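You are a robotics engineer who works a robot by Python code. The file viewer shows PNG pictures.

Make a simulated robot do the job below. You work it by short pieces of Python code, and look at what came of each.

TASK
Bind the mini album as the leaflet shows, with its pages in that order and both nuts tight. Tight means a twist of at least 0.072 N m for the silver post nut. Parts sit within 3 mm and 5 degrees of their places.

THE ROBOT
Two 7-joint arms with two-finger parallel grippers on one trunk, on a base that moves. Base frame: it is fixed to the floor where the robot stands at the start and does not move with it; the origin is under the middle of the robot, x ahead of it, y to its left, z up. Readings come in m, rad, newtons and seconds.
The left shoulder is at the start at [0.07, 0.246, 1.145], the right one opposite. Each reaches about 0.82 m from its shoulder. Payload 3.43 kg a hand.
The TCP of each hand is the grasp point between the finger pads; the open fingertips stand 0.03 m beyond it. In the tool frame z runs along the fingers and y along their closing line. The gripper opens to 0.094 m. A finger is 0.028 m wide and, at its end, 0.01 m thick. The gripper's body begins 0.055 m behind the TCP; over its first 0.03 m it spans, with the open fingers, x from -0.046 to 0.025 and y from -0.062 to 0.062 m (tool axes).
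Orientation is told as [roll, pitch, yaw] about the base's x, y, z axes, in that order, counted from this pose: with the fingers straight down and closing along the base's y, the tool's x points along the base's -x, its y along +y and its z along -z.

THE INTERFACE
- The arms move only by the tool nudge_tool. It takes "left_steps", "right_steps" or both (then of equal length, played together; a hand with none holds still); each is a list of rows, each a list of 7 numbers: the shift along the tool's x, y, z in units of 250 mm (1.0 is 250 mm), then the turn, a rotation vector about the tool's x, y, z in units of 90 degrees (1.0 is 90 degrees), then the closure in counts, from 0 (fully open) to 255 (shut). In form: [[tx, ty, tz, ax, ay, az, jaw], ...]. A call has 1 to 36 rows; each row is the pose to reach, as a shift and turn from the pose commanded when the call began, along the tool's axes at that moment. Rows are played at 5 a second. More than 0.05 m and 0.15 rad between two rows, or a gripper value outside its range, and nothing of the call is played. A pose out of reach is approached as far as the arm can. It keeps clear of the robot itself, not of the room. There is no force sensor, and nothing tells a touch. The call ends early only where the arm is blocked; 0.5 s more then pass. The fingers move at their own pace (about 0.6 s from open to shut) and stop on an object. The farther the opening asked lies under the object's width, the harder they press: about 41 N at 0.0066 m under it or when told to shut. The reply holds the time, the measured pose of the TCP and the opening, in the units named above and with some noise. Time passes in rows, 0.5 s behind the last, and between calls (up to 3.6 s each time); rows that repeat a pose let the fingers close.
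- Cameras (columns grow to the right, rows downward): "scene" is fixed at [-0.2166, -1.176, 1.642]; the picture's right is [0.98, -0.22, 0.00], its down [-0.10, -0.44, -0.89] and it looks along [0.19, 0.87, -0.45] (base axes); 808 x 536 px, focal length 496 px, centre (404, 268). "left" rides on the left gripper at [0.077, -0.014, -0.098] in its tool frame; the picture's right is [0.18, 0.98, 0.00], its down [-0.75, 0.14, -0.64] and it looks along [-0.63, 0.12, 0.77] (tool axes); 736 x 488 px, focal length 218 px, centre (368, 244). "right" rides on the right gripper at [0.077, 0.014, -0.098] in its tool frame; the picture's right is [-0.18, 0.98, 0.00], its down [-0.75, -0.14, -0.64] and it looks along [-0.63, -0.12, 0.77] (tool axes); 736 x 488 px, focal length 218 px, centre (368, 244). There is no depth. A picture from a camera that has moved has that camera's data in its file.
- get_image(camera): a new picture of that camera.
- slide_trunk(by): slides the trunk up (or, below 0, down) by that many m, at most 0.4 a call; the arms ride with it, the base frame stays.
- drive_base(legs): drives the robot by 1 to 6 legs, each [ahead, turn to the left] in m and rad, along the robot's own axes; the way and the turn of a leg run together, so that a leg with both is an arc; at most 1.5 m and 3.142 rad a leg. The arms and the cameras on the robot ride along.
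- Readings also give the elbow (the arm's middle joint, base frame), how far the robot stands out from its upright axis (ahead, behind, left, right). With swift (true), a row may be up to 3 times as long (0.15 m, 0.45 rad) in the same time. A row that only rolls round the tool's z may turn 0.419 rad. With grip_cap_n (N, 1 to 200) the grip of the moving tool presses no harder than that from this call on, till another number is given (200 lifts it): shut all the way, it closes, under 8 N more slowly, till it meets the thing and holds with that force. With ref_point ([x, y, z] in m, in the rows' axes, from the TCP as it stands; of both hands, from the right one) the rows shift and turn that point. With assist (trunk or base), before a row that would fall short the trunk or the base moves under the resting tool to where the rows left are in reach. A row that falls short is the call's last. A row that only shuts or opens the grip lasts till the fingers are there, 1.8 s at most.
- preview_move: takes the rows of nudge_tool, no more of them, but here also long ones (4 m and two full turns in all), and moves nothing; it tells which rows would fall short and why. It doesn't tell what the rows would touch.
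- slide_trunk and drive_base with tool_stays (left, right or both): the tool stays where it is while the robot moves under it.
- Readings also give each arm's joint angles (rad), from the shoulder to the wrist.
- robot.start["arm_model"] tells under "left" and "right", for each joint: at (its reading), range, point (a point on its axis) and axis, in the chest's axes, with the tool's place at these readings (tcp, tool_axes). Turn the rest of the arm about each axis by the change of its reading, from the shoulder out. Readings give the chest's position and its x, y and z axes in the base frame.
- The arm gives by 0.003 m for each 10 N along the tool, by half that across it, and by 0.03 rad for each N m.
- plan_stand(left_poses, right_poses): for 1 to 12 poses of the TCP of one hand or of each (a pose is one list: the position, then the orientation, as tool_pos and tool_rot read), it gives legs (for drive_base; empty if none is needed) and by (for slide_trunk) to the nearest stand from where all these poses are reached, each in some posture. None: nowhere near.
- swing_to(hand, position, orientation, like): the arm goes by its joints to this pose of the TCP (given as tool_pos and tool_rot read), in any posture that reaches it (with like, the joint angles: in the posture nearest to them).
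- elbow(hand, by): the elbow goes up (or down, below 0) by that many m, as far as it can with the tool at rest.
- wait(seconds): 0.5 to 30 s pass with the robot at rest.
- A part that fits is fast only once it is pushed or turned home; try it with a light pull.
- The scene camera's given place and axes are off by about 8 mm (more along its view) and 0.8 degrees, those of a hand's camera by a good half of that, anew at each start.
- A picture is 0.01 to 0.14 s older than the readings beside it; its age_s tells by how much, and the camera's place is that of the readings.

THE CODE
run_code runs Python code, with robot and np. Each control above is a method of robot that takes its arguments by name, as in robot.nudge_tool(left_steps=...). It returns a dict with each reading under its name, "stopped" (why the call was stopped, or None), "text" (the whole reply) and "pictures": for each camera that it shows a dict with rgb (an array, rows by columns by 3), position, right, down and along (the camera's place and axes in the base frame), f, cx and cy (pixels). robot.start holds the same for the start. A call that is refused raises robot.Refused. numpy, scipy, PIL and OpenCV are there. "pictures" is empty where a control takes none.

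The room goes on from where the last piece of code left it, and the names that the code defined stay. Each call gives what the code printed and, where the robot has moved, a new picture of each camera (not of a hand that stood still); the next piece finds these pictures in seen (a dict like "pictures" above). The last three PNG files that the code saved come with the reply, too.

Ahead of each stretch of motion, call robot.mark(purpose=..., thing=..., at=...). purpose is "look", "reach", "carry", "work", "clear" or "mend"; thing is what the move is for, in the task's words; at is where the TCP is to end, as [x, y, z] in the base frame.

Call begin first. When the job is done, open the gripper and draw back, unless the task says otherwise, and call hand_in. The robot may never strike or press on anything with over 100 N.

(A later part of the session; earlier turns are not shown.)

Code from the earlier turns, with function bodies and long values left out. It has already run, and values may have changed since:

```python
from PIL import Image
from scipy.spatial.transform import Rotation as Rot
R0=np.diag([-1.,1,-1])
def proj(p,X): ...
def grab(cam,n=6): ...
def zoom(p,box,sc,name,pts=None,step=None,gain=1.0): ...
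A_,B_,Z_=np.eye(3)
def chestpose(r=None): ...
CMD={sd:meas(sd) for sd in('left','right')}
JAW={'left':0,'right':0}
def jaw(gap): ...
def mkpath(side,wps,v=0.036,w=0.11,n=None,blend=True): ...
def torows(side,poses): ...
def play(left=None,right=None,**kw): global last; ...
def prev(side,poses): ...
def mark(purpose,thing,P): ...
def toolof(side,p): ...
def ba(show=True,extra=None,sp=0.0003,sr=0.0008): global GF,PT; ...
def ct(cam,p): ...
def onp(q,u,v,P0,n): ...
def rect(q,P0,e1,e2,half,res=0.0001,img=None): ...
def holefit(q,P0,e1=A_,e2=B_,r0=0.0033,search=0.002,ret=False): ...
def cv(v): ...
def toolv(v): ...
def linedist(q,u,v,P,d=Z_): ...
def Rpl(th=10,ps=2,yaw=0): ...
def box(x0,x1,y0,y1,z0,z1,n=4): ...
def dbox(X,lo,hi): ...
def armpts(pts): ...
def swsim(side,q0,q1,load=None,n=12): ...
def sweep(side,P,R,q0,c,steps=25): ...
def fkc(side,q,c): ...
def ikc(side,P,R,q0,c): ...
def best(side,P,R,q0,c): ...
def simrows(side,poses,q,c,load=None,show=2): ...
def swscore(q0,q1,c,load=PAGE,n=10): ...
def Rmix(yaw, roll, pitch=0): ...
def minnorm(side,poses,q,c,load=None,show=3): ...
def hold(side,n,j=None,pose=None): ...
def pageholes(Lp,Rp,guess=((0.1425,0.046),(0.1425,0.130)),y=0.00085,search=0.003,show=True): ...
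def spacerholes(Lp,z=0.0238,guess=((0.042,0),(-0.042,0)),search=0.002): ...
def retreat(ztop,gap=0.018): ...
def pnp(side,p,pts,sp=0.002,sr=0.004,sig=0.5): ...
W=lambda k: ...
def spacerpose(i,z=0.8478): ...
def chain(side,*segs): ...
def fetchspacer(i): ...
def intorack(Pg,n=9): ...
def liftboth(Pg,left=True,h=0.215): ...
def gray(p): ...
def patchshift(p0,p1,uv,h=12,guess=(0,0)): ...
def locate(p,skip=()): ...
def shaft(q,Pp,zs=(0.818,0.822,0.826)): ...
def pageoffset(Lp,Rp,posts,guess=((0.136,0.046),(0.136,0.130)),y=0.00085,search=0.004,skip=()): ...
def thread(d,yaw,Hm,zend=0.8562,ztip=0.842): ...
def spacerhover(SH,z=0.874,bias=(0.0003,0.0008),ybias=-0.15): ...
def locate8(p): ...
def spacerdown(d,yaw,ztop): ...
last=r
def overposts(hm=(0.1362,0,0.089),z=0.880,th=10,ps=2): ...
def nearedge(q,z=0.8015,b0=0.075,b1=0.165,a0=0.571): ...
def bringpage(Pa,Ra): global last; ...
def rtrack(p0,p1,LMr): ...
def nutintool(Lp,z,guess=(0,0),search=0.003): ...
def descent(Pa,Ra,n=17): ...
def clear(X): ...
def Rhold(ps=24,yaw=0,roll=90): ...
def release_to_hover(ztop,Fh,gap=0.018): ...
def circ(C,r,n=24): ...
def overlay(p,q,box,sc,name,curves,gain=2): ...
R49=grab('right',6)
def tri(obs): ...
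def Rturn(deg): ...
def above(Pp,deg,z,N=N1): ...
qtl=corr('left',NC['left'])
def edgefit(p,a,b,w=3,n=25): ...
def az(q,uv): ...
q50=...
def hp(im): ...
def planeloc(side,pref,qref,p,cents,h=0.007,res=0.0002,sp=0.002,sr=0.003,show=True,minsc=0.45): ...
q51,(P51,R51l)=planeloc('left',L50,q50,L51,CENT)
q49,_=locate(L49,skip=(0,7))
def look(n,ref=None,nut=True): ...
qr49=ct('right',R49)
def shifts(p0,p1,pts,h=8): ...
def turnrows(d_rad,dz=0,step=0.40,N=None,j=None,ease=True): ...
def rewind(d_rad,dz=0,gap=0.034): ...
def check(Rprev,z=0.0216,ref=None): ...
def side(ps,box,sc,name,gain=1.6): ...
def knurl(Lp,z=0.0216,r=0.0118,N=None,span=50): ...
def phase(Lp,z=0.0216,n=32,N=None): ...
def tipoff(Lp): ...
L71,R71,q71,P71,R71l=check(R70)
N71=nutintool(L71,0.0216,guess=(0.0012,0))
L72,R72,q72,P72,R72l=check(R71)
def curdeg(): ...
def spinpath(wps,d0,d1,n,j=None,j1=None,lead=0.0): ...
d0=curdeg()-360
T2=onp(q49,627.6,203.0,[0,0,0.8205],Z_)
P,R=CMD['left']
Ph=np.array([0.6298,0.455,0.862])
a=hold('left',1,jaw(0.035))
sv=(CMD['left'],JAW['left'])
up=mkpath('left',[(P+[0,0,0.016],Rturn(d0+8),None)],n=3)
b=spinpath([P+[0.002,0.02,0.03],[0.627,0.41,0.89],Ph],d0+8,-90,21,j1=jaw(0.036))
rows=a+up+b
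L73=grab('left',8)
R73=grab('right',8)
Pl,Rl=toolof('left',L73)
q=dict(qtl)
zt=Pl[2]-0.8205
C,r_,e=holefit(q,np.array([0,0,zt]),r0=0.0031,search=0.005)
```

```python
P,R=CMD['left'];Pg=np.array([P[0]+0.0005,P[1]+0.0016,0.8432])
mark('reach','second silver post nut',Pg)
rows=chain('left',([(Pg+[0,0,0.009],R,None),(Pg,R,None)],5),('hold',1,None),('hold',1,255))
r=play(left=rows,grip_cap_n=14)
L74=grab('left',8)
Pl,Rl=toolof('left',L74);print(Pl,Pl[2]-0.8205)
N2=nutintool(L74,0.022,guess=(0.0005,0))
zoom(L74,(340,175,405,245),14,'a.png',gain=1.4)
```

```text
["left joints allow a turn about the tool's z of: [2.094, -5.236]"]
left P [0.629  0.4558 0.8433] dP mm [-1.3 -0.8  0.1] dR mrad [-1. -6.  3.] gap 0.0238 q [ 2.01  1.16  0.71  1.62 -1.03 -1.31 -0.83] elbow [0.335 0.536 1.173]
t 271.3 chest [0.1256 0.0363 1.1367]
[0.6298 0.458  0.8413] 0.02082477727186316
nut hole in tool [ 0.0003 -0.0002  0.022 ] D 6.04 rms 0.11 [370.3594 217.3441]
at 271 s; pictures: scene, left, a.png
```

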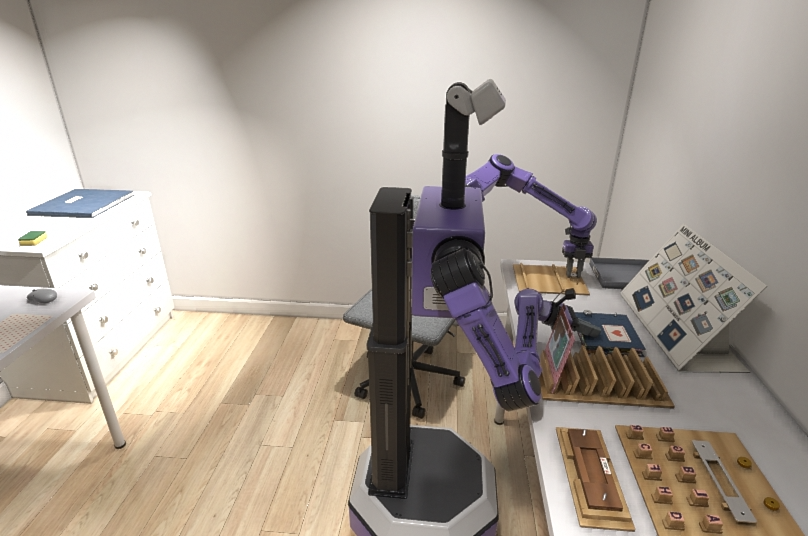

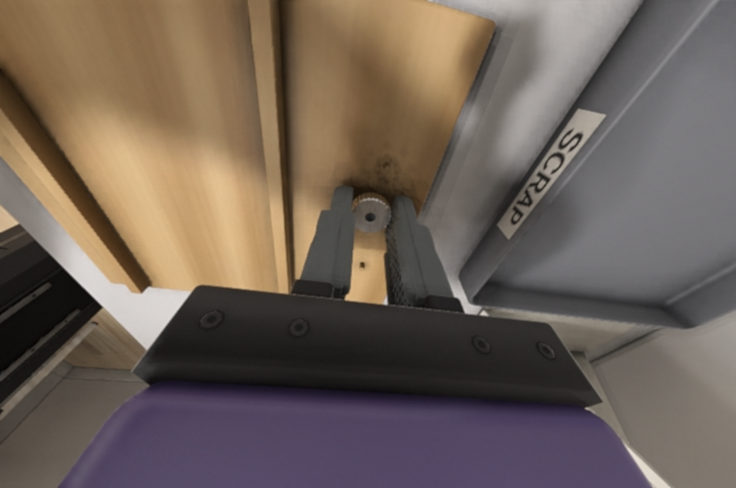

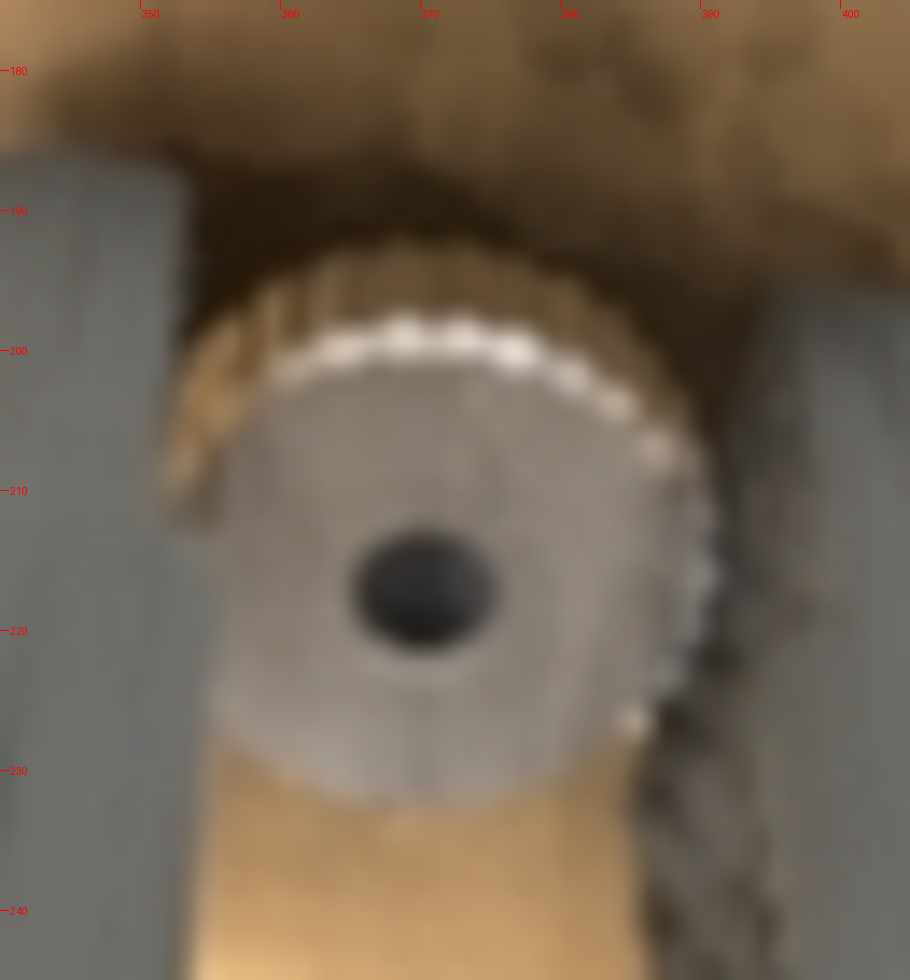

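```python
P,R=CMD['left']
Ph,Rh=above([0.6912,0.1630],140,0.906,N=N2)
rows=spinpath([P+[0,0,0.02],[0.634,0.43,0.893],[0.683,0.2,0.911],Ph],-90,140,32)
minnorm('left',rows,np.array(last['left_joint angles']),chestpose()[0],show=4)
print(max(np.linalg.norm(Rot.from_matrix(b[1]@a[1].T).as_rotvec()) for a,b in zip(rows[:-1],rows[1:])))
prev('left',rows)
```

```text
0 [0.63  0.457 0.844] [ 2.02  1.15  0.71  1.61 -1.02 -1.32 -0.82] e0.000 hand [0.459 1.    0.016] load None arm [0.481 0.188] el [0.34 0.54 1.17]
4 [0.631 0.453 0.867] [ 2.11  1.15  0.66  1.64 -0.98 -1.37 -0.38] e0.000 hand [0.44  1.    0.039] load None arm [0.481 0.211] el [0.33 0.54 1.19]
8 [0.637 0.415 0.894] [ 2.21  1.05  0.6   1.69 -0.91 -1.36  0.27] e0.000 hand [0.4   0.17  0.066] load None arm [0.453 0.238] el [0.35 0.52 1.21]
12 [0.648 0.364 0.898] [ 2.23  0.87  0.55  1.69 -0.83 -1.26  0.88] e0.000 hand [0.367 0.113 0.07 ] load None arm [0.412 0.242] el [0.38 0.49 1.24]
16 [0.659 0.313 0.902] [ 2.24  0.67  0.5   1.68 -0.71 -1.16  1.46] e0.000 hand [0.313 0.101 0.074] load None arm [0.374 0.246] el [0.4  0.45 1.26]
20 [0.67  0.262 0.906] [ 2.25  0.46  0.45  1.63 -0.55 -1.07  2.01] e0.000 hand [0.245 0.095 0.078] load None arm [0.337 0.25 ] el [0.42 0.39 1.28]
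24 [0.681 0.211 0.91 ] [ 2.26  0.24  0.41  1.55 -0.34 -1.02  2.53] e0.000 hand [0.193 0.09  0.082] load None arm [0.302 0.254] el [0.44 0.34 1.3 ]
28 [0.689 0.172 0.907] [ 2.27 -0.03  0.26  1.47  0.02 -0.97  2.9 ] e0.000 hand [0.164 0.079 0.079] load None arm [0.274 0.251] el [0.44 0.26 1.3 ]
31 [0.691 0.163 0.906] [ 2.28 -0.14  0.17  1.45  0.2  -0.96  2.97] e0.000 hand [0.163 0.077 0.078] load None arm [0.267 0.25 ] el [0.43 0.23 1.3 ]
0.1425517499853327
every row is in reach
at 271 s; pictures: scene
```

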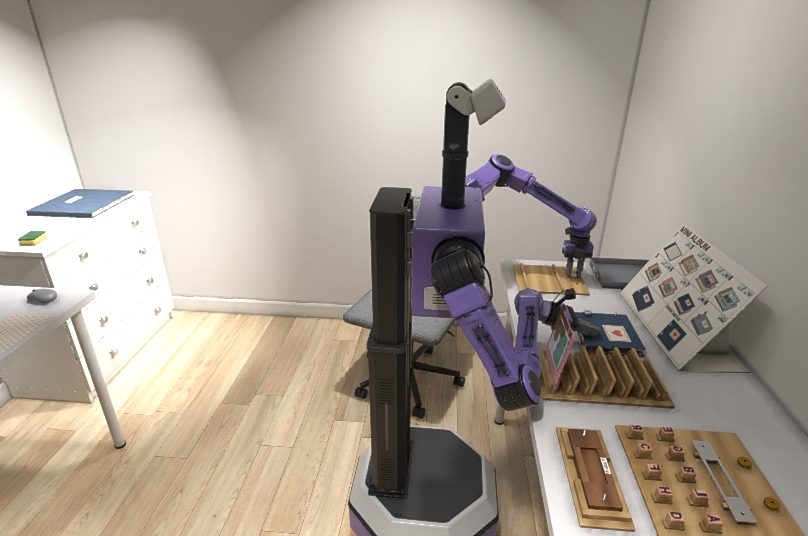

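```python
P,R=CMD['left']
Ph,Rh=above([0.6912,0.1630],125,0.906,N=N2)
rows=spinpath([P+[0,0,0.02],[0.634,0.43,0.893],[0.683,0.2,0.911],Ph],-90,125,30)
mark('carry','second silver post nut',Ph)
r=play(left=rows)
L75=grab('left',10);R75=grab('right',8)
Image.fromarray(np.clip(L75['rgb']*1.4,0,255).astype(np.uint8)).resize((1472,976),Image.BICUBIC).save('a.png')
zoom(L75,(340,160,405,235),13,'b.png',gain=1.3)
zoom(R75,(150,90,290,200),8,'c.png',gain=1.8)
```

```text
["left joints allow a turn about the tool's z of: [6.283, -0.349]"]
left P [0.6905 0.1613 0.9055] dP mm [-0.4 -1.9 -0.5] dR mrad [-1. -2. -4.] gap 0.0238 q [ 2.26 -0.05  0.26  1.45  0.02 -0.97  2.82] elbow [0.443 0.257 1.301]
t 277.8 chest [0.127  0.0363 1.1375]
at 278 s; pictures: scene, left, a.png, b.png, c.png
```

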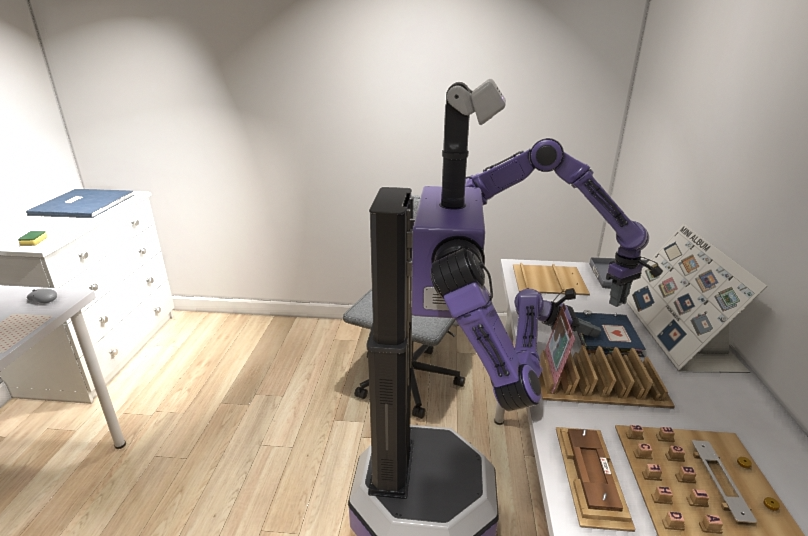

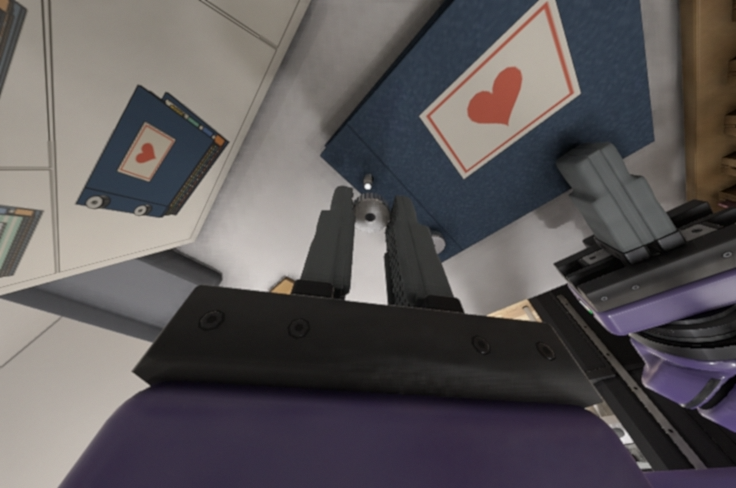

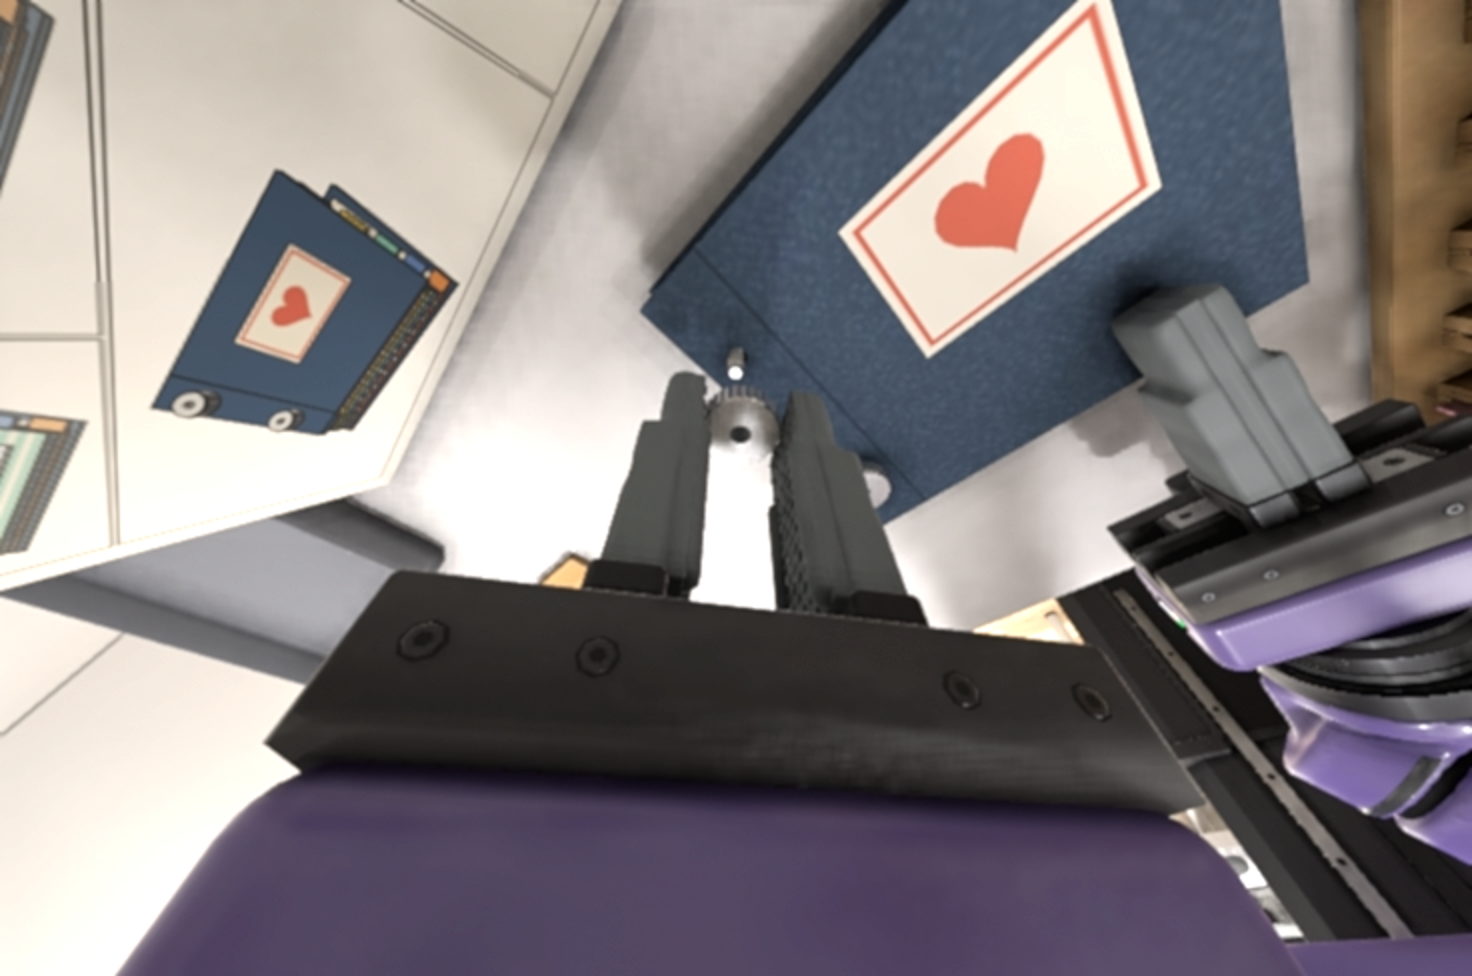

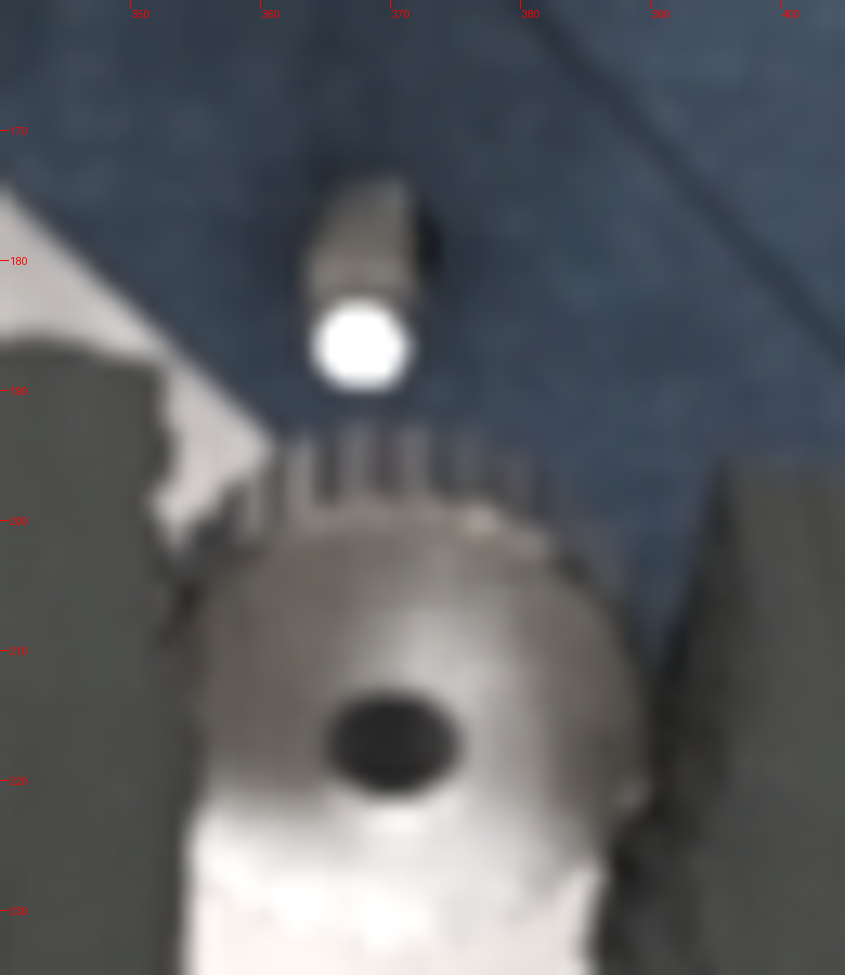

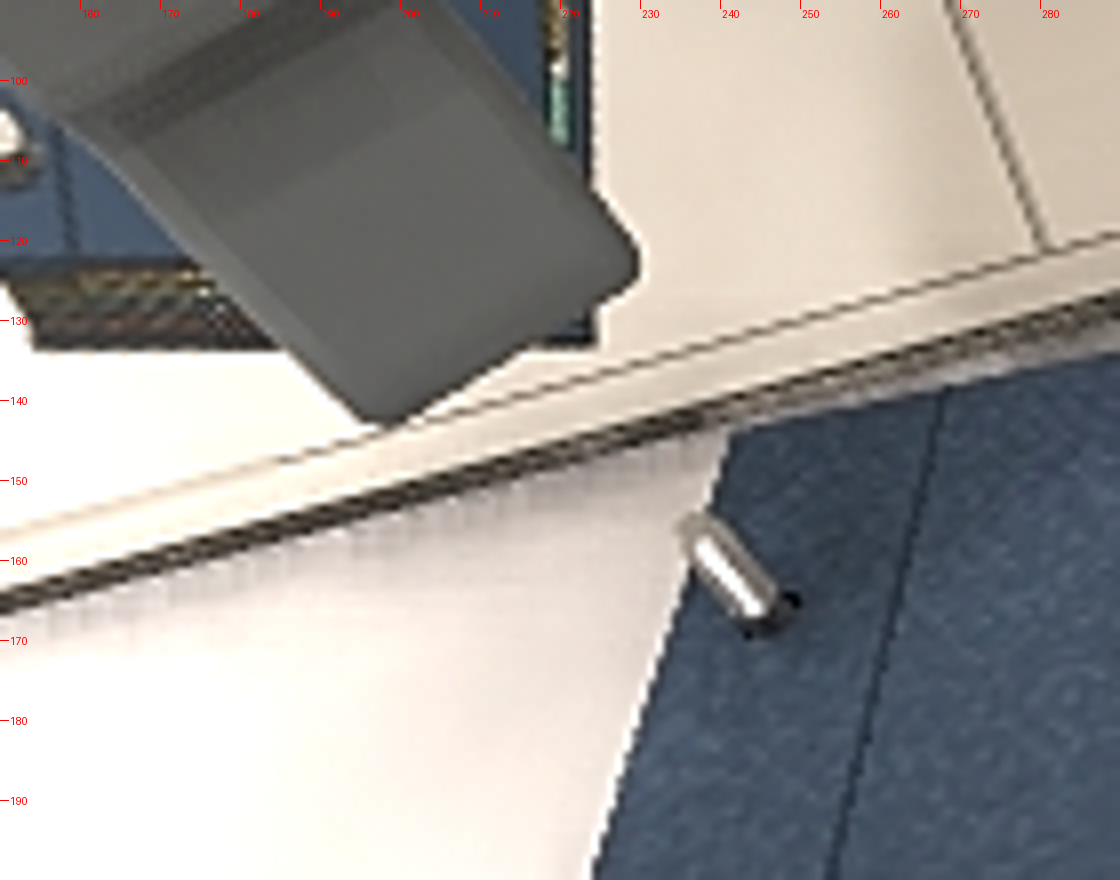

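```python
CENT3=[(a_,b_) for a_ in (0.65,0.668,0.686,0.704,0.718) for b_ in (0.015,0.118,0.133)]+[(0.6384,0.1076),(0.6986,0.1081),(0.64,0.03),(0.70,0.03),(0.655,0.068),(0.678,0.068),(0.715,0.06),(0.715,0.09),(0.62,0.11),(0.6,0.11),(0.715,0.165)]
q75,(P75,R75l)=planeloc('left',R49,qr49,L75,CENT3,minsc=0.55)
N2=nutintool(L75,0.022,guess=N2[:2])
PF=onp(q75,367.8,186.5,[0,0,0.8438],Z_);print('far post in the cover frame',PF)
off=R75l.T@(PF-P75);d=R75l@np.r_[(off-N2)[:2],0];print(P75,'post in tool',off,'corr',d)
qr=ct('right',R75)
e1=edgefit(R75,(204,93),(222,111));e2=edgefit(R75,(172,119),(192,139.5))
pe1f=edgefit(R75,(240,156),(245,161.7),w=2);pe2f=edgefit(R75,(236.5,161.3),(242,167.3),w=2)
print(np.degrees([az(qr,u) for u in (*e1,*e2)]),np.degrees([az(qr,u) for u in (*pe1f,*pe2f)]))
for xx in(-0.014,0.014):
    for yy in (0.012,0.02,-0.02):
        X=P75+R75l@[xx,yy,0.025];print(xx,yy,np.degrees(np.arctan2(*(X-qr['position'])[1::-1])).round(2))
print(np.degrees(np.arctan2(*(PF-qr['position'])[1::-1])))
```

```text
pnp [-0.1  1.4  1.5  2.7  1.7 -0.6] res [1.2 0.2 0.3 0.1 0.3 0.1 0.2 0.2 0.3 0.3 0.3 0.7 0.2 0.1 0.3 0.1 0.9 0.5 0.5 0.6]
pnp [-0.1  1.4  1.5  2.9  1.8 -0.6] res [1.1 0.2 0.3 0.1 0.3 0.1 0.3 0.2 0.3 0.4 0.3 0.7 0.2 0.1 0.3 0.1 0.9 0.4 0.5 0.6]
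20 patches [0.92, 0.87, 0.89, 0.92, 0.9, 0.91, 0.9, 0.92, 0.9, 0.87, 0.89, 0.86, 0.9, 0.73, 0.94, 0.95, 0.88, 0.85, 0.78, 0.75]
nut hole in tool [ 0.0003 -0.0003  0.022 ] D 5.96 rms 0.12 [370.2877 217.3932]
far post in the cover frame [0.6911 0.1626 0.8438]
[0.6885 0.1629 0.905 ] post in tool [ 0.0014 -0.002   0.0612] corr [0.002  0.0001 0.    ]
[33.3284 32.4925 41.6456 41.5145] [36.3561 36.5282 37.1493 37.026 ]
-0.014 0.012 41.81
-0.014 0.02 42.09
-0.014 -0.02 40.88
0.014 0.012 33.86
0.014 0.02 33.82
0.014 -0.02 34.02
37.25019238963831
at 278 s; pictures: none, as the robot has not moved
```

```python
P,R=CMD['left'];P1=P+[0.0014,0.0003,0];P1[2]=0.8805;Pm=P1.copy();Pm[2]=0.896
mark('carry','second silver post nut',P1)
r=play(left=mkpath('left',[(Pm,R,None),(P1,R,None)],n=6))
def look2():
    L=grab('left',8);R_=grab('right',6)
    q,(P,R)=planeloc('left',L75,q75,L,CENT3,show=False,minsc=0.6)
    off=R.T@(PF-P);N=nutintool(L,0.022,guess=N2[:2]);print('tool',P,'cmd',CMD['left'][0],'post in tool',off,'corr',R@np.r_[(off-N)[:2],0])
    return L,R_,q,P,R
L76,R76,q76,P76,R76l=look2()
zoom(R76,(190,110,290,190),10,'c.png',gain=1.8)
```

```text
["left joints allow a turn about the tool's z of: [6.283, -0.524]"]
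left P [0.6904 0.1614 0.8788] dP mm [-1.8 -2.1 -1.7] dR mrad [-2. -2. -5.] gap 0.0238 q [ 2.21 -0.08  0.23  1.44  0.05 -0.92  2.78] elbow [0.449 0.249 1.288]
t 279.4 chest [0.1256 0.0362 1.1361]
pnp [ 0.8  2.6 -0.1  2.3  2.9 -2.2] res [ 0.3  0.   0.  11.8  0.   0.1  0.1  0.1  0.1  0.1  0.2  0.1  0.1  0.1  0.1  0.2  0.2  0.1  0.1  0.1]
pnp [ 0.8  2.6 -0.1  2.5  2.9 -2.3] res [ 0.3  0.1  0.  11.5  0.1  0.1  0.1  0.   0.1  0.1  0.1  0.1  0.1  0.1  0.2  0.2  0.2  0.1  0.1  0.1]
nut hole in tool [ 0.0003 -0.0003  0.022 ] D 5.91 rms 0.13 [370.2395 217.4152]
tool [0.6896 0.1637 0.8802] cmd [0.6922 0.1634 0.8805] post in tool [ 0.0015 -0.0006  0.0364] corr [ 0.0009 -0.0009  0.    ]
at 279 s; pictures: scene, left, c.png
```

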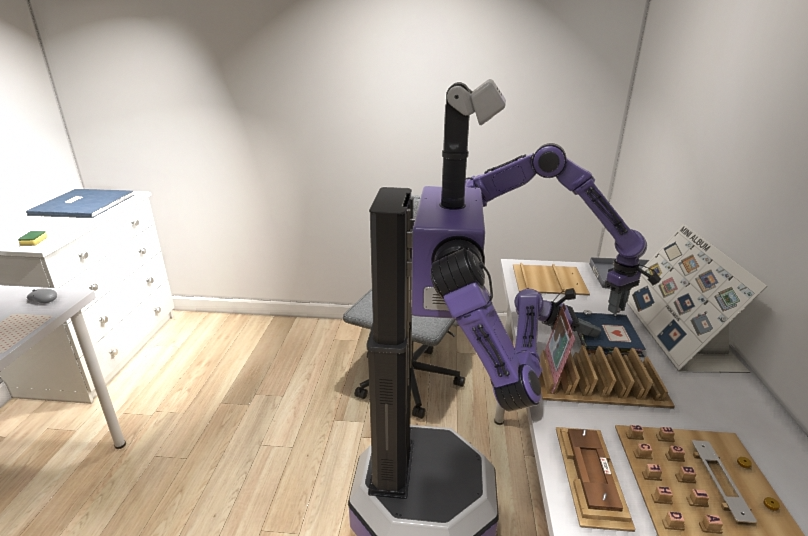

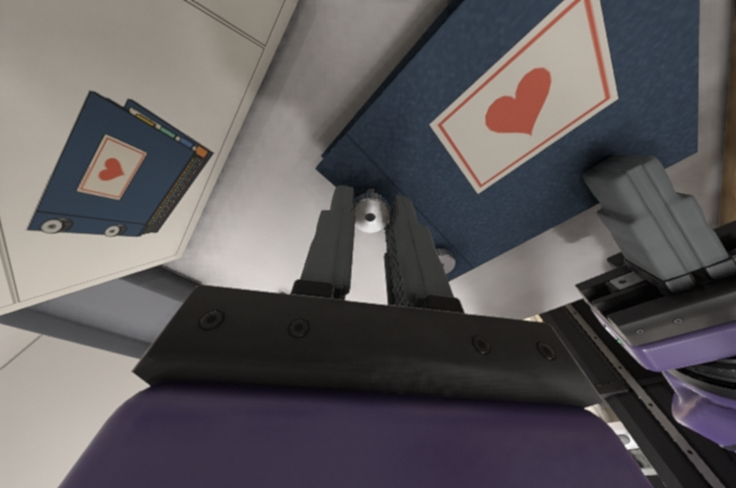

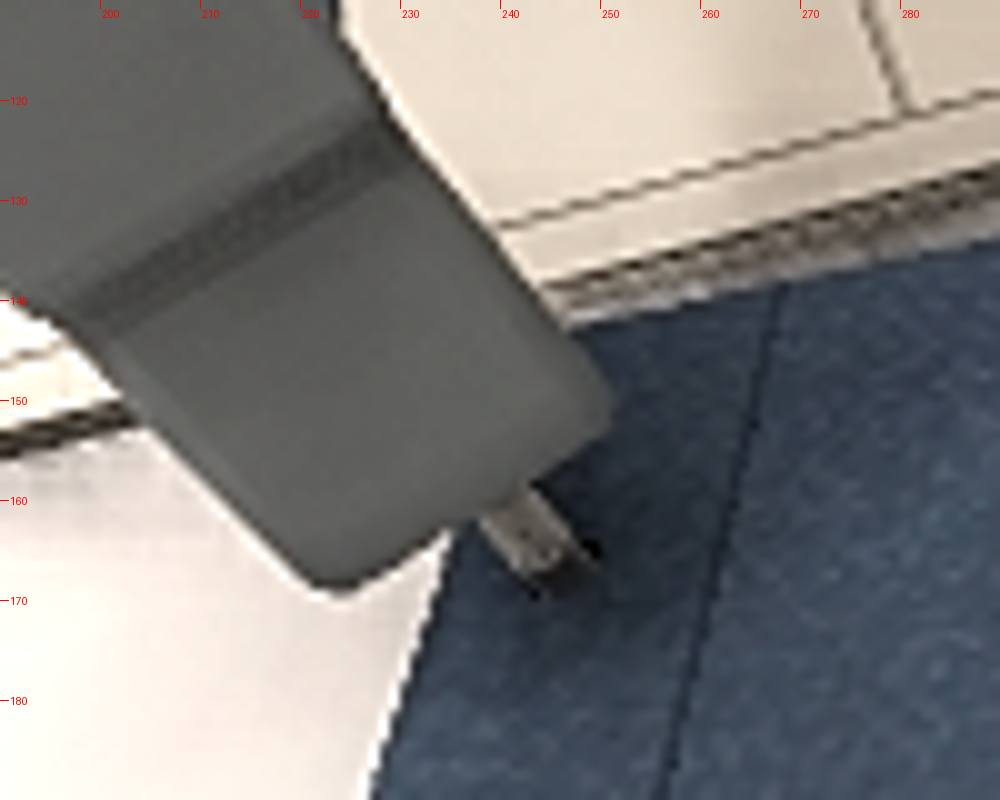

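```python
qr=ct('right',R76)
e1=edgefit(R76,(230,123.5),(242,137));e2=edgefit(R76,(206,154),(218,166))
pe1f=edgefit(R76,(243.8,159.3),(246.5,162.5),w=1.6,n=10);pe2f=edgefit(R76,(238.8,162.5),(242,166.5),w=1.6,n=10)
print(np.degrees([az(qr,u) for u in (*e1,*e2)]),np.degrees([az(qr,u) for u in (*pe1f,*pe2f)]))
for xx in(-0.014,0.014):
    X=P76+R76l@[xx,0.02,0.025];print(xx,np.degrees(np.arctan2(*(X-qr['position'])[1::-1])).round(2))
print(np.degrees(np.arctan2(*(PF-qr['position'])[1::-1])))
```

```text
[33.0629 32.889  41.4365 41.4196] [35.8567 35.8619 37.4584 37.5353]
-0.014 42.03
0.014 33.83
37.232912385534696
at 279 s; pictures: none, as the robot has not moved
```

```python
P,R=CMD['left'];P1=P+[0.0005,-0.0003,-0.0006];P2_=P1-[0,0,0.0016]
mark('carry','second silver post nut',P2_)
r=play(left=chain('left',([(P1,R,None)],2),([(P2_,R,None)],2)))
L77,R77,q77,P77,R77l=look2()
o=(R77l.T@(PF-P77)-N2)[:2]-[0.0003,0];print('offset',o)
if np.linalg.norm(o)<0.0008:
    P,R=CMD['left'];P3=P.copy();P3[2]=0.8675
    mark('carry','second silver post nut',P3)
    r=play(left=mkpath('left',[(P3,R,None)],n=8))
    L78,R78,q78,P78,R78l=look2()
    zoom(L78,(345,180,400,240),16,'a.png',gain=1.5)
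    zoom(R78,(190,110,290,190),10,'c.png',gain=1.8)
```

```text
["left joints allow a turn about the tool's z of: [6.283, -0.524]"]
left P [0.6922 0.1618 0.8774] dP mm [-0.5 -1.3 -0.9] dR mrad [-3. -1. -5.] gap 0.0238 q [ 2.2  -0.08  0.23  1.43  0.05 -0.92  2.78] elbow [0.447 0.243 1.279]
t 280.6 chest [0.1256 0.0362 1.1361]
pnp [ 0.3  0.1  0.5  3.2 -0.5 -1.6] res [0.  0.2 0.1 0.1 0.1 0.  0.1 0.2 0.1 0.2 0.1 0.1 0.2 0.  0.2 0.3 8.9 0.3 0.1 0.1]
pnp [ 0.  -0.4  0.7  0.7  1.8 -1.5] res [0.4 0.1 0.1 7.4 0.1 0.1 0.1 0.1 0.1 0.  0.1 0.  0.1 0.1 0.2 0.1 0.1 0.1 0.1 0.2]
nut hole in tool [ 0.0003 -0.0003  0.022 ] D 5.91 rms 0.12 [370.2348 217.4153]
tool [0.691  0.1626 0.8784] cmd [0.6927 0.1631 0.8783] post in tool [-0.0001 -0.0001  0.0346] corr [-0.0003  0.0001 -0.    ]
offset [-0.0006  0.0002]
["left joints allow a turn about the tool's z of: [6.283, -0.524]"]
left P [0.6912 0.1622 0.8672] dP mm [-1.5 -0.9 -0.3] dR mrad [-3. -1. -5.] gap 0.0237 q [ 2.18 -0.09  0.22  1.42  0.04 -0.9   2.77] elbow [0.453 0.244 1.276]
t 282.5 chest [0.1251 0.0359 1.1361]
pnp [ 0.9  1.8  0.4  1.9  2.  -0.3] res [0.1 0.1 0.  0.1 0.1 0.1 0.1 0.1 0.1 0.1 0.  0.1 0.2 0.1 0.2 0.1 0.  0.1 0.1]
pnp [ 0.9  1.8  0.4  1.9  2.1 -0.4] res [0.1 0.1 0.  0.1 0.1 0.1 0.1 0.1 0.1 0.1 0.  0.1 0.2 0.1 0.2 0.1 0.  0.1 0.1]
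nut hole in tool [ 0.0007 -0.      0.022 ] D 5.70 rms 0.46 [370.8053 216.8741]
tool [0.6905 0.163  0.8682] cmd [0.6927 0.1631 0.8675] post in tool [ 0.0005 -0.0003  0.0244] corr [ 0.0001  0.0002 -0.    ]
at 282 s; pictures: scene, left, a.png, c.png
```

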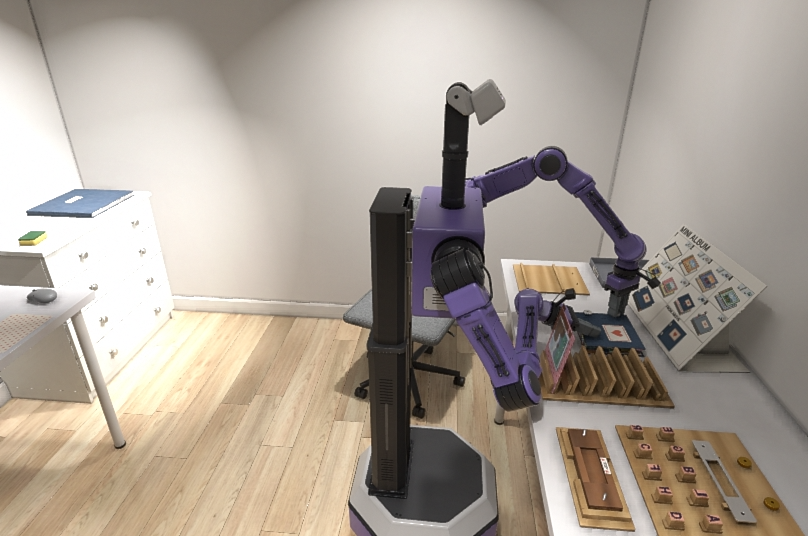

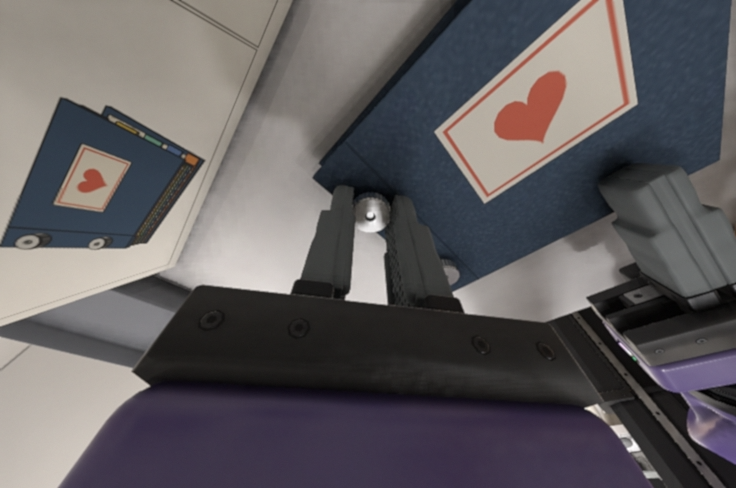

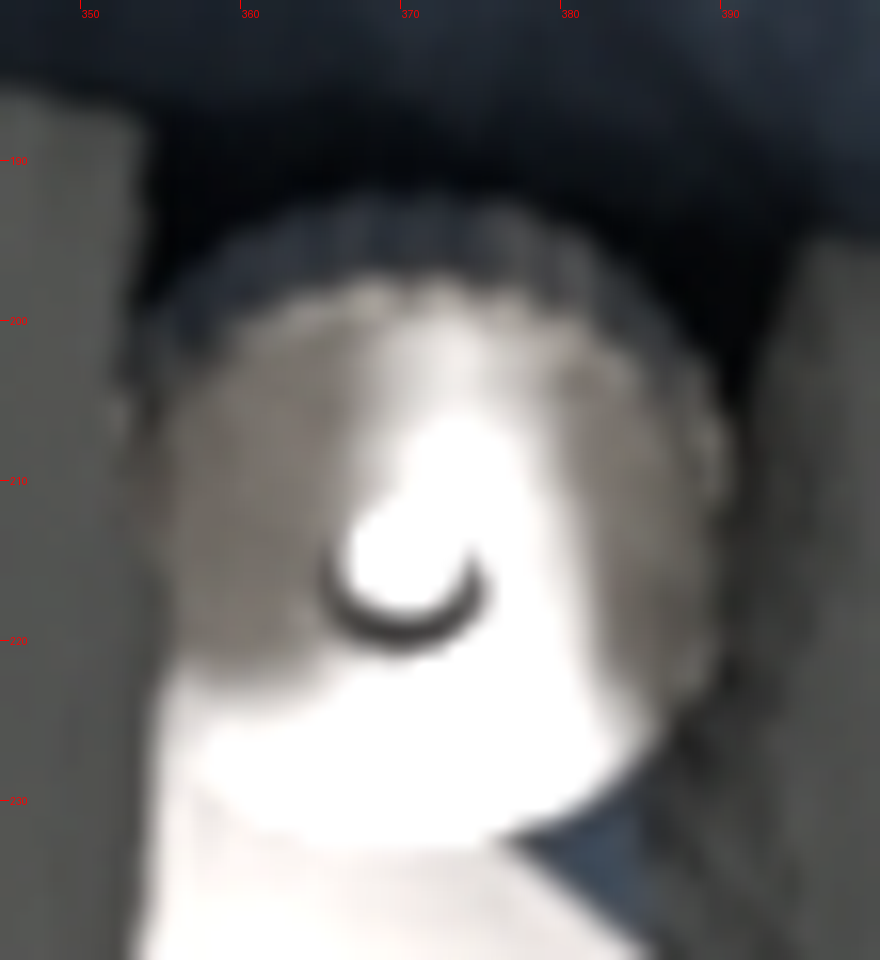

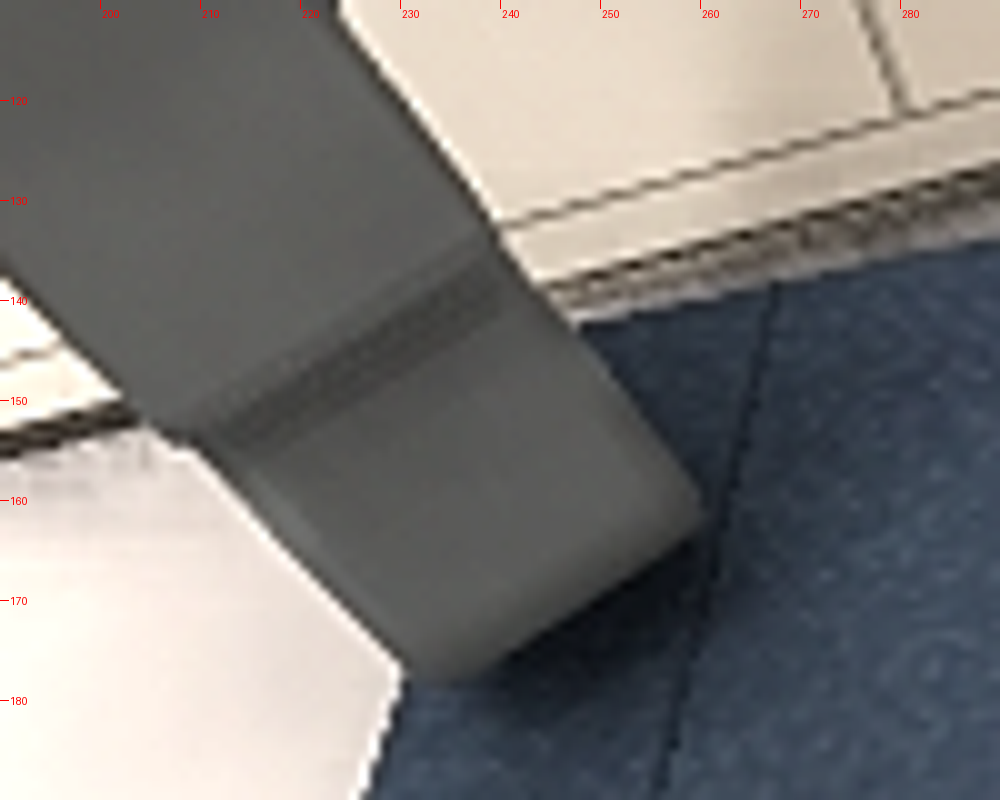

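```python
NAX=np.array([0.0002,-0.0002,0])
P,R=CMD['left']
a=chain('left',([(P-[0,0,0.0011],R,None)],1))
sv=CMD['left'];CMD['left']=a[-1][:2];a+=turnrows(6.55,dz=0.0004);CMD['left']=sv
minnorm('left',a,np.array(last['left_joint angles']),chestpose()[0],show=4)
pr=prev('left',a)
if 'every row is in reach' in pr['text']:
    mark('work','second silver post nut',a[-1][0])
    r=play(left=a,grip_cap_n=14)
    def check2(Rprev):
        L=grab('left',10);R_=grab('right',8)
        try:
            q,(P,R)=planeloc('left',L75,q75,L,CENT3,minsc=0.55,show=False)
            print('tool',P,'yaw lag mrad %.1f'%(Rot.from_matrix(R@CMD['left'][1].T).as_rotvec()[2]*1000),'cmd z',round(CMD['left'][0][2],4))
        except Exception as e: print('no fix',e)
        shifts(Rprev,R_,[(450,118),(318,48),(212,236),(296,199),(414,110),(197,296),(455,261),(226,301)])
        return L,R_
    L79,R79=check2(R78)
    print([phase(x,n=30,N=N2,z=0.022) for x in (L75,L78,L79)])
    side([L78,L79],(347,185,395,238),14,'a.png',gain=1.2)
    side([R78,R79],(205,125,275,195),10,'b.png',gain=2)
```

```text
0 [0.693 0.163 0.866] [ 2.17 -0.09  0.22  1.41  0.05 -0.9   2.77] e0.000 hand [0.132 0.053 0.038] load None arm [0.237 0.21 ] el [0.45 0.25 1.28]
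4 [0.693 0.163 0.866] [ 2.09  0.13  0.47  1.41 -0.38 -1.    1.71] e0.000 hand [0.153 0.052 0.038] load None arm [0.237 0.21 ] el [0.46 0.3  1.26]
8 [0.693 0.163 0.866] [ 1.93  0.34  0.78  1.41 -0.72 -1.21  0.42] e0.000 hand [0.147 0.052 0.038] load None arm [0.237 0.21 ] el [0.47 0.35 1.22]
12 [0.693 0.163 0.866] [ 1.76  0.47  1.07  1.41 -0.92 -1.41 -0.98] e0.000 hand [0.148 0.052 0.038] load None arm [0.237 0.21 ] el [0.47 0.38 1.17]
16 [0.693 0.163 0.866] [ 1.6   0.53  1.31  1.41 -1.04 -1.58 -2.43] e0.000 hand [0.145 0.053 0.038] load None arm [0.237 0.21 ] el [0.47 0.4  1.14]
18 [0.693 0.163 0.866] [ 1.27  0.54  1.77  1.41 -1.21 -1.91 -2.89] e0.000 hand [0.128 0.054 0.038] load None arm [0.237 0.196] el [0.45 0.4  1.06]
left hand would fall short: row 10, 11, 12, 13, 14, 15, 16 (row 10: the arm would meet the robot's body; short by 0.0 m and 2.461 rad; another posture of the arm reaches the last pose; with assist the robot looks for a place from which the rows are in reach)
at 282 s; pictures: scene
```

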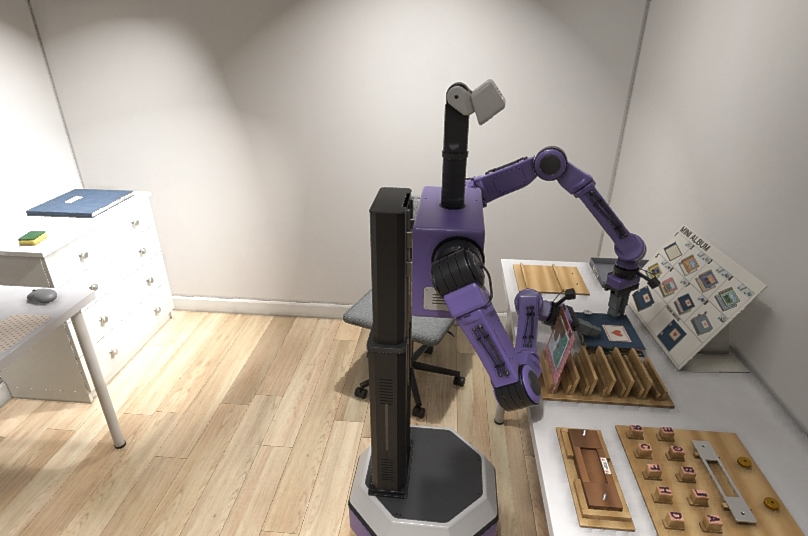

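```python
def unwrapped(rows):
    rows=[list(x) for x in rows];az_=np.unwrap([x[5]*np.pi/2 for x in rows])
    for x,t in zip(rows,az_):x[5]=float(t/(np.pi/2))
    return rows
def stroke1(ang):
    P,R=CMD['left'];a=chain('left',([(P-[0,0,0.0011],R,None)],1))
    sv=CMD['left'];CMD['left']=a[-1][:2];a+=turnrows(ang,dz=0.0004);CMD['left']=sv;return a
for ang in (6.2,6.45):
    a=stroke1(ang);print(ang,robot.preview_move(left_steps=unwrapped(torows('left',a)))['text'])
minnorm('left',stroke1(6.3),np.array(last['left_joint angles']),chestpose()[0],show=4)
```

```text
6.2 every row is in reach
6.45 every row is in reach
0 [0.693 0.163 0.866] [ 2.17 -0.09  0.22  1.41  0.05 -0.9   2.77] e0.000 hand [0.132 0.053 0.038] load None arm [0.237 0.21 ] el [0.45 0.25 1.28]
4 [0.693 0.163 0.866] [ 2.09  0.14  0.48  1.41 -0.38 -1.    1.69] e0.000 hand [0.155 0.052 0.038] load None arm [0.237 0.21 ] el [0.46 0.3  1.26]
8 [0.693 0.163 0.866] [ 1.93  0.35  0.8   1.41 -0.73 -1.22  0.36] e0.000 hand [0.147 0.052 0.038] load None arm [0.237 0.21 ] el [0.47 0.36 1.21]
12 [0.693 0.163 0.866] [ 1.75  0.47  1.08  1.41 -0.93 -1.42 -1.07] e0.000 hand [0.147 0.052 0.038] load None arm [0.237 0.21 ] el [0.47 0.39 1.17]
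16 [0.693 0.163 0.866] [ 1.58  0.53  1.32  1.41 -1.05 -1.59 -2.56] e0.000 hand [0.138 0.052 0.038] load None arm [0.237 0.21 ] el [0.47 0.4  1.13]
17 [0.693 0.163 0.866] [ 1.57  0.53  1.35  1.41 -1.06 -1.61 -2.74] e0.000 hand [0.131 0.053 0.038] load None arm [0.237 0.21 ] el [0.46 0.4  1.13]
at 282 s; pictures: scene
```

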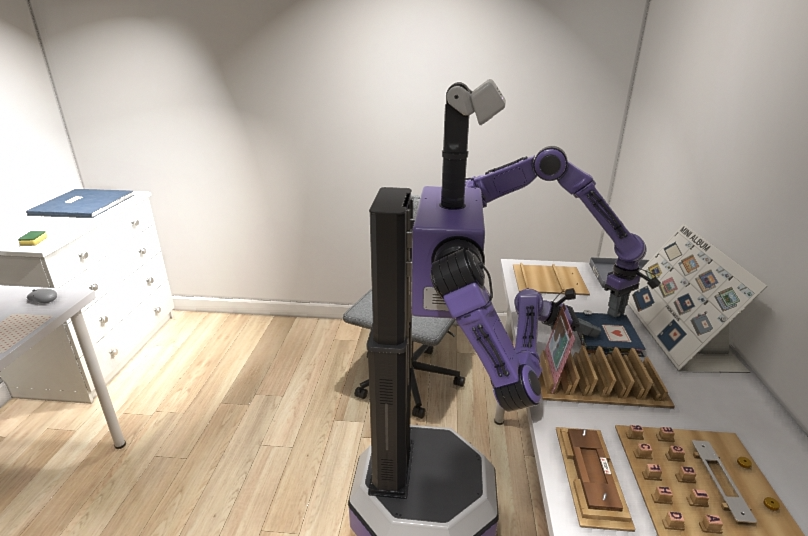

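```python
def check2(Rprev):
    L=grab('left',10);R_=grab('right',8)
    try:
        q,(P,R)=planeloc('left',L75,q75,L,CENT3,minsc=0.55,show=False)
        print('tool',P,'yaw lag mrad %.1f'%(Rot.from_matrix(R@CMD['left'][1].T).as_rotvec()[2]*1000),'cmd z',round(CMD['left'][0][2],4))
    except Exception as e: print('no fix',e)
    shifts(Rprev,R_,[(450,118),(318,48),(212,236),(296,199),(414,110),(197,296),(455,261),(226,301)])
    return L,R_
a=stroke1(6.25)
mark('work','second silver post nut',a[-1][0])
r=play(left=a,grip_cap_n=14)
L79,R79=check2(R78)
print([phase(x,n=30,N=N2,z=0.022) for x in (L75,L78,L79)])
side([L78,L79],(347,185,395,238),14,'a.png',gain=1.0)
side([R78,R79],(205,125,275,195),10,'b.png',gain=2)
```

```text
["left joints allow a turn about the tool's z of: [0.349, -6.283]"]
left P [0.6939 0.1621 0.8665] dP mm [ 1.1 -1.   0.5] dR mrad [-0. -5. -2.] gap 0.0237 q [ 1.6   0.52  1.3   1.42 -1.04 -1.58 -2.7 ] elbow [0.467 0.396 1.133]
t 286.5 chest [0.1248 0.0374 1.1338]
pnp [-1.3  1.4  0.9  0.9  7.5 -8.5] res [0.3 0.1 0.  0.  0.  0.1 0.1 0.1 0.1 0.1 0.  0.2 0.1 0.  0.2 0.2 0.1 0.1 0.1]
pnp [-1.3  1.5  0.9  0.9  7.3 -8.9] res [0.2 0.1 0.  0.  0.  0.1 0.1 0.1 0.1 0.1 0.1 0.1 0.2 0.1 0.2 0.1 0.1 0.1 0.1]
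tool [0.6904 0.1627 0.8671] yaw lag mrad 9.5 cmd z 0.866
(450, 118) [ 0.25 -0.12] 1.0
(318, 48) [ 0.38 -0.12] 1.0
(212, 236) [ 0.62 -1.25] 0.98
(296, 199) [ 0.62 -0.75] 0.99
(414, 110) [ 0.62 -0.25] 1.0
(197, 296) [ 0.62 -1.25] 1.0
(455, 261) [ 0.12 -0.62] 0.99
(226, 301) [ 0.5  -0.88] 0.94
[(array([ 120., -174., -156.]), array([1.7, 3.1, 5.2])), (array([148., 123., -45.]), array([1.1, 4.5, 0.6])), (array([-127., -170.,  149.]), array([2. , 3.9, 2.8]))]
at 287 s; pictures: scene, a.png, b.png
```

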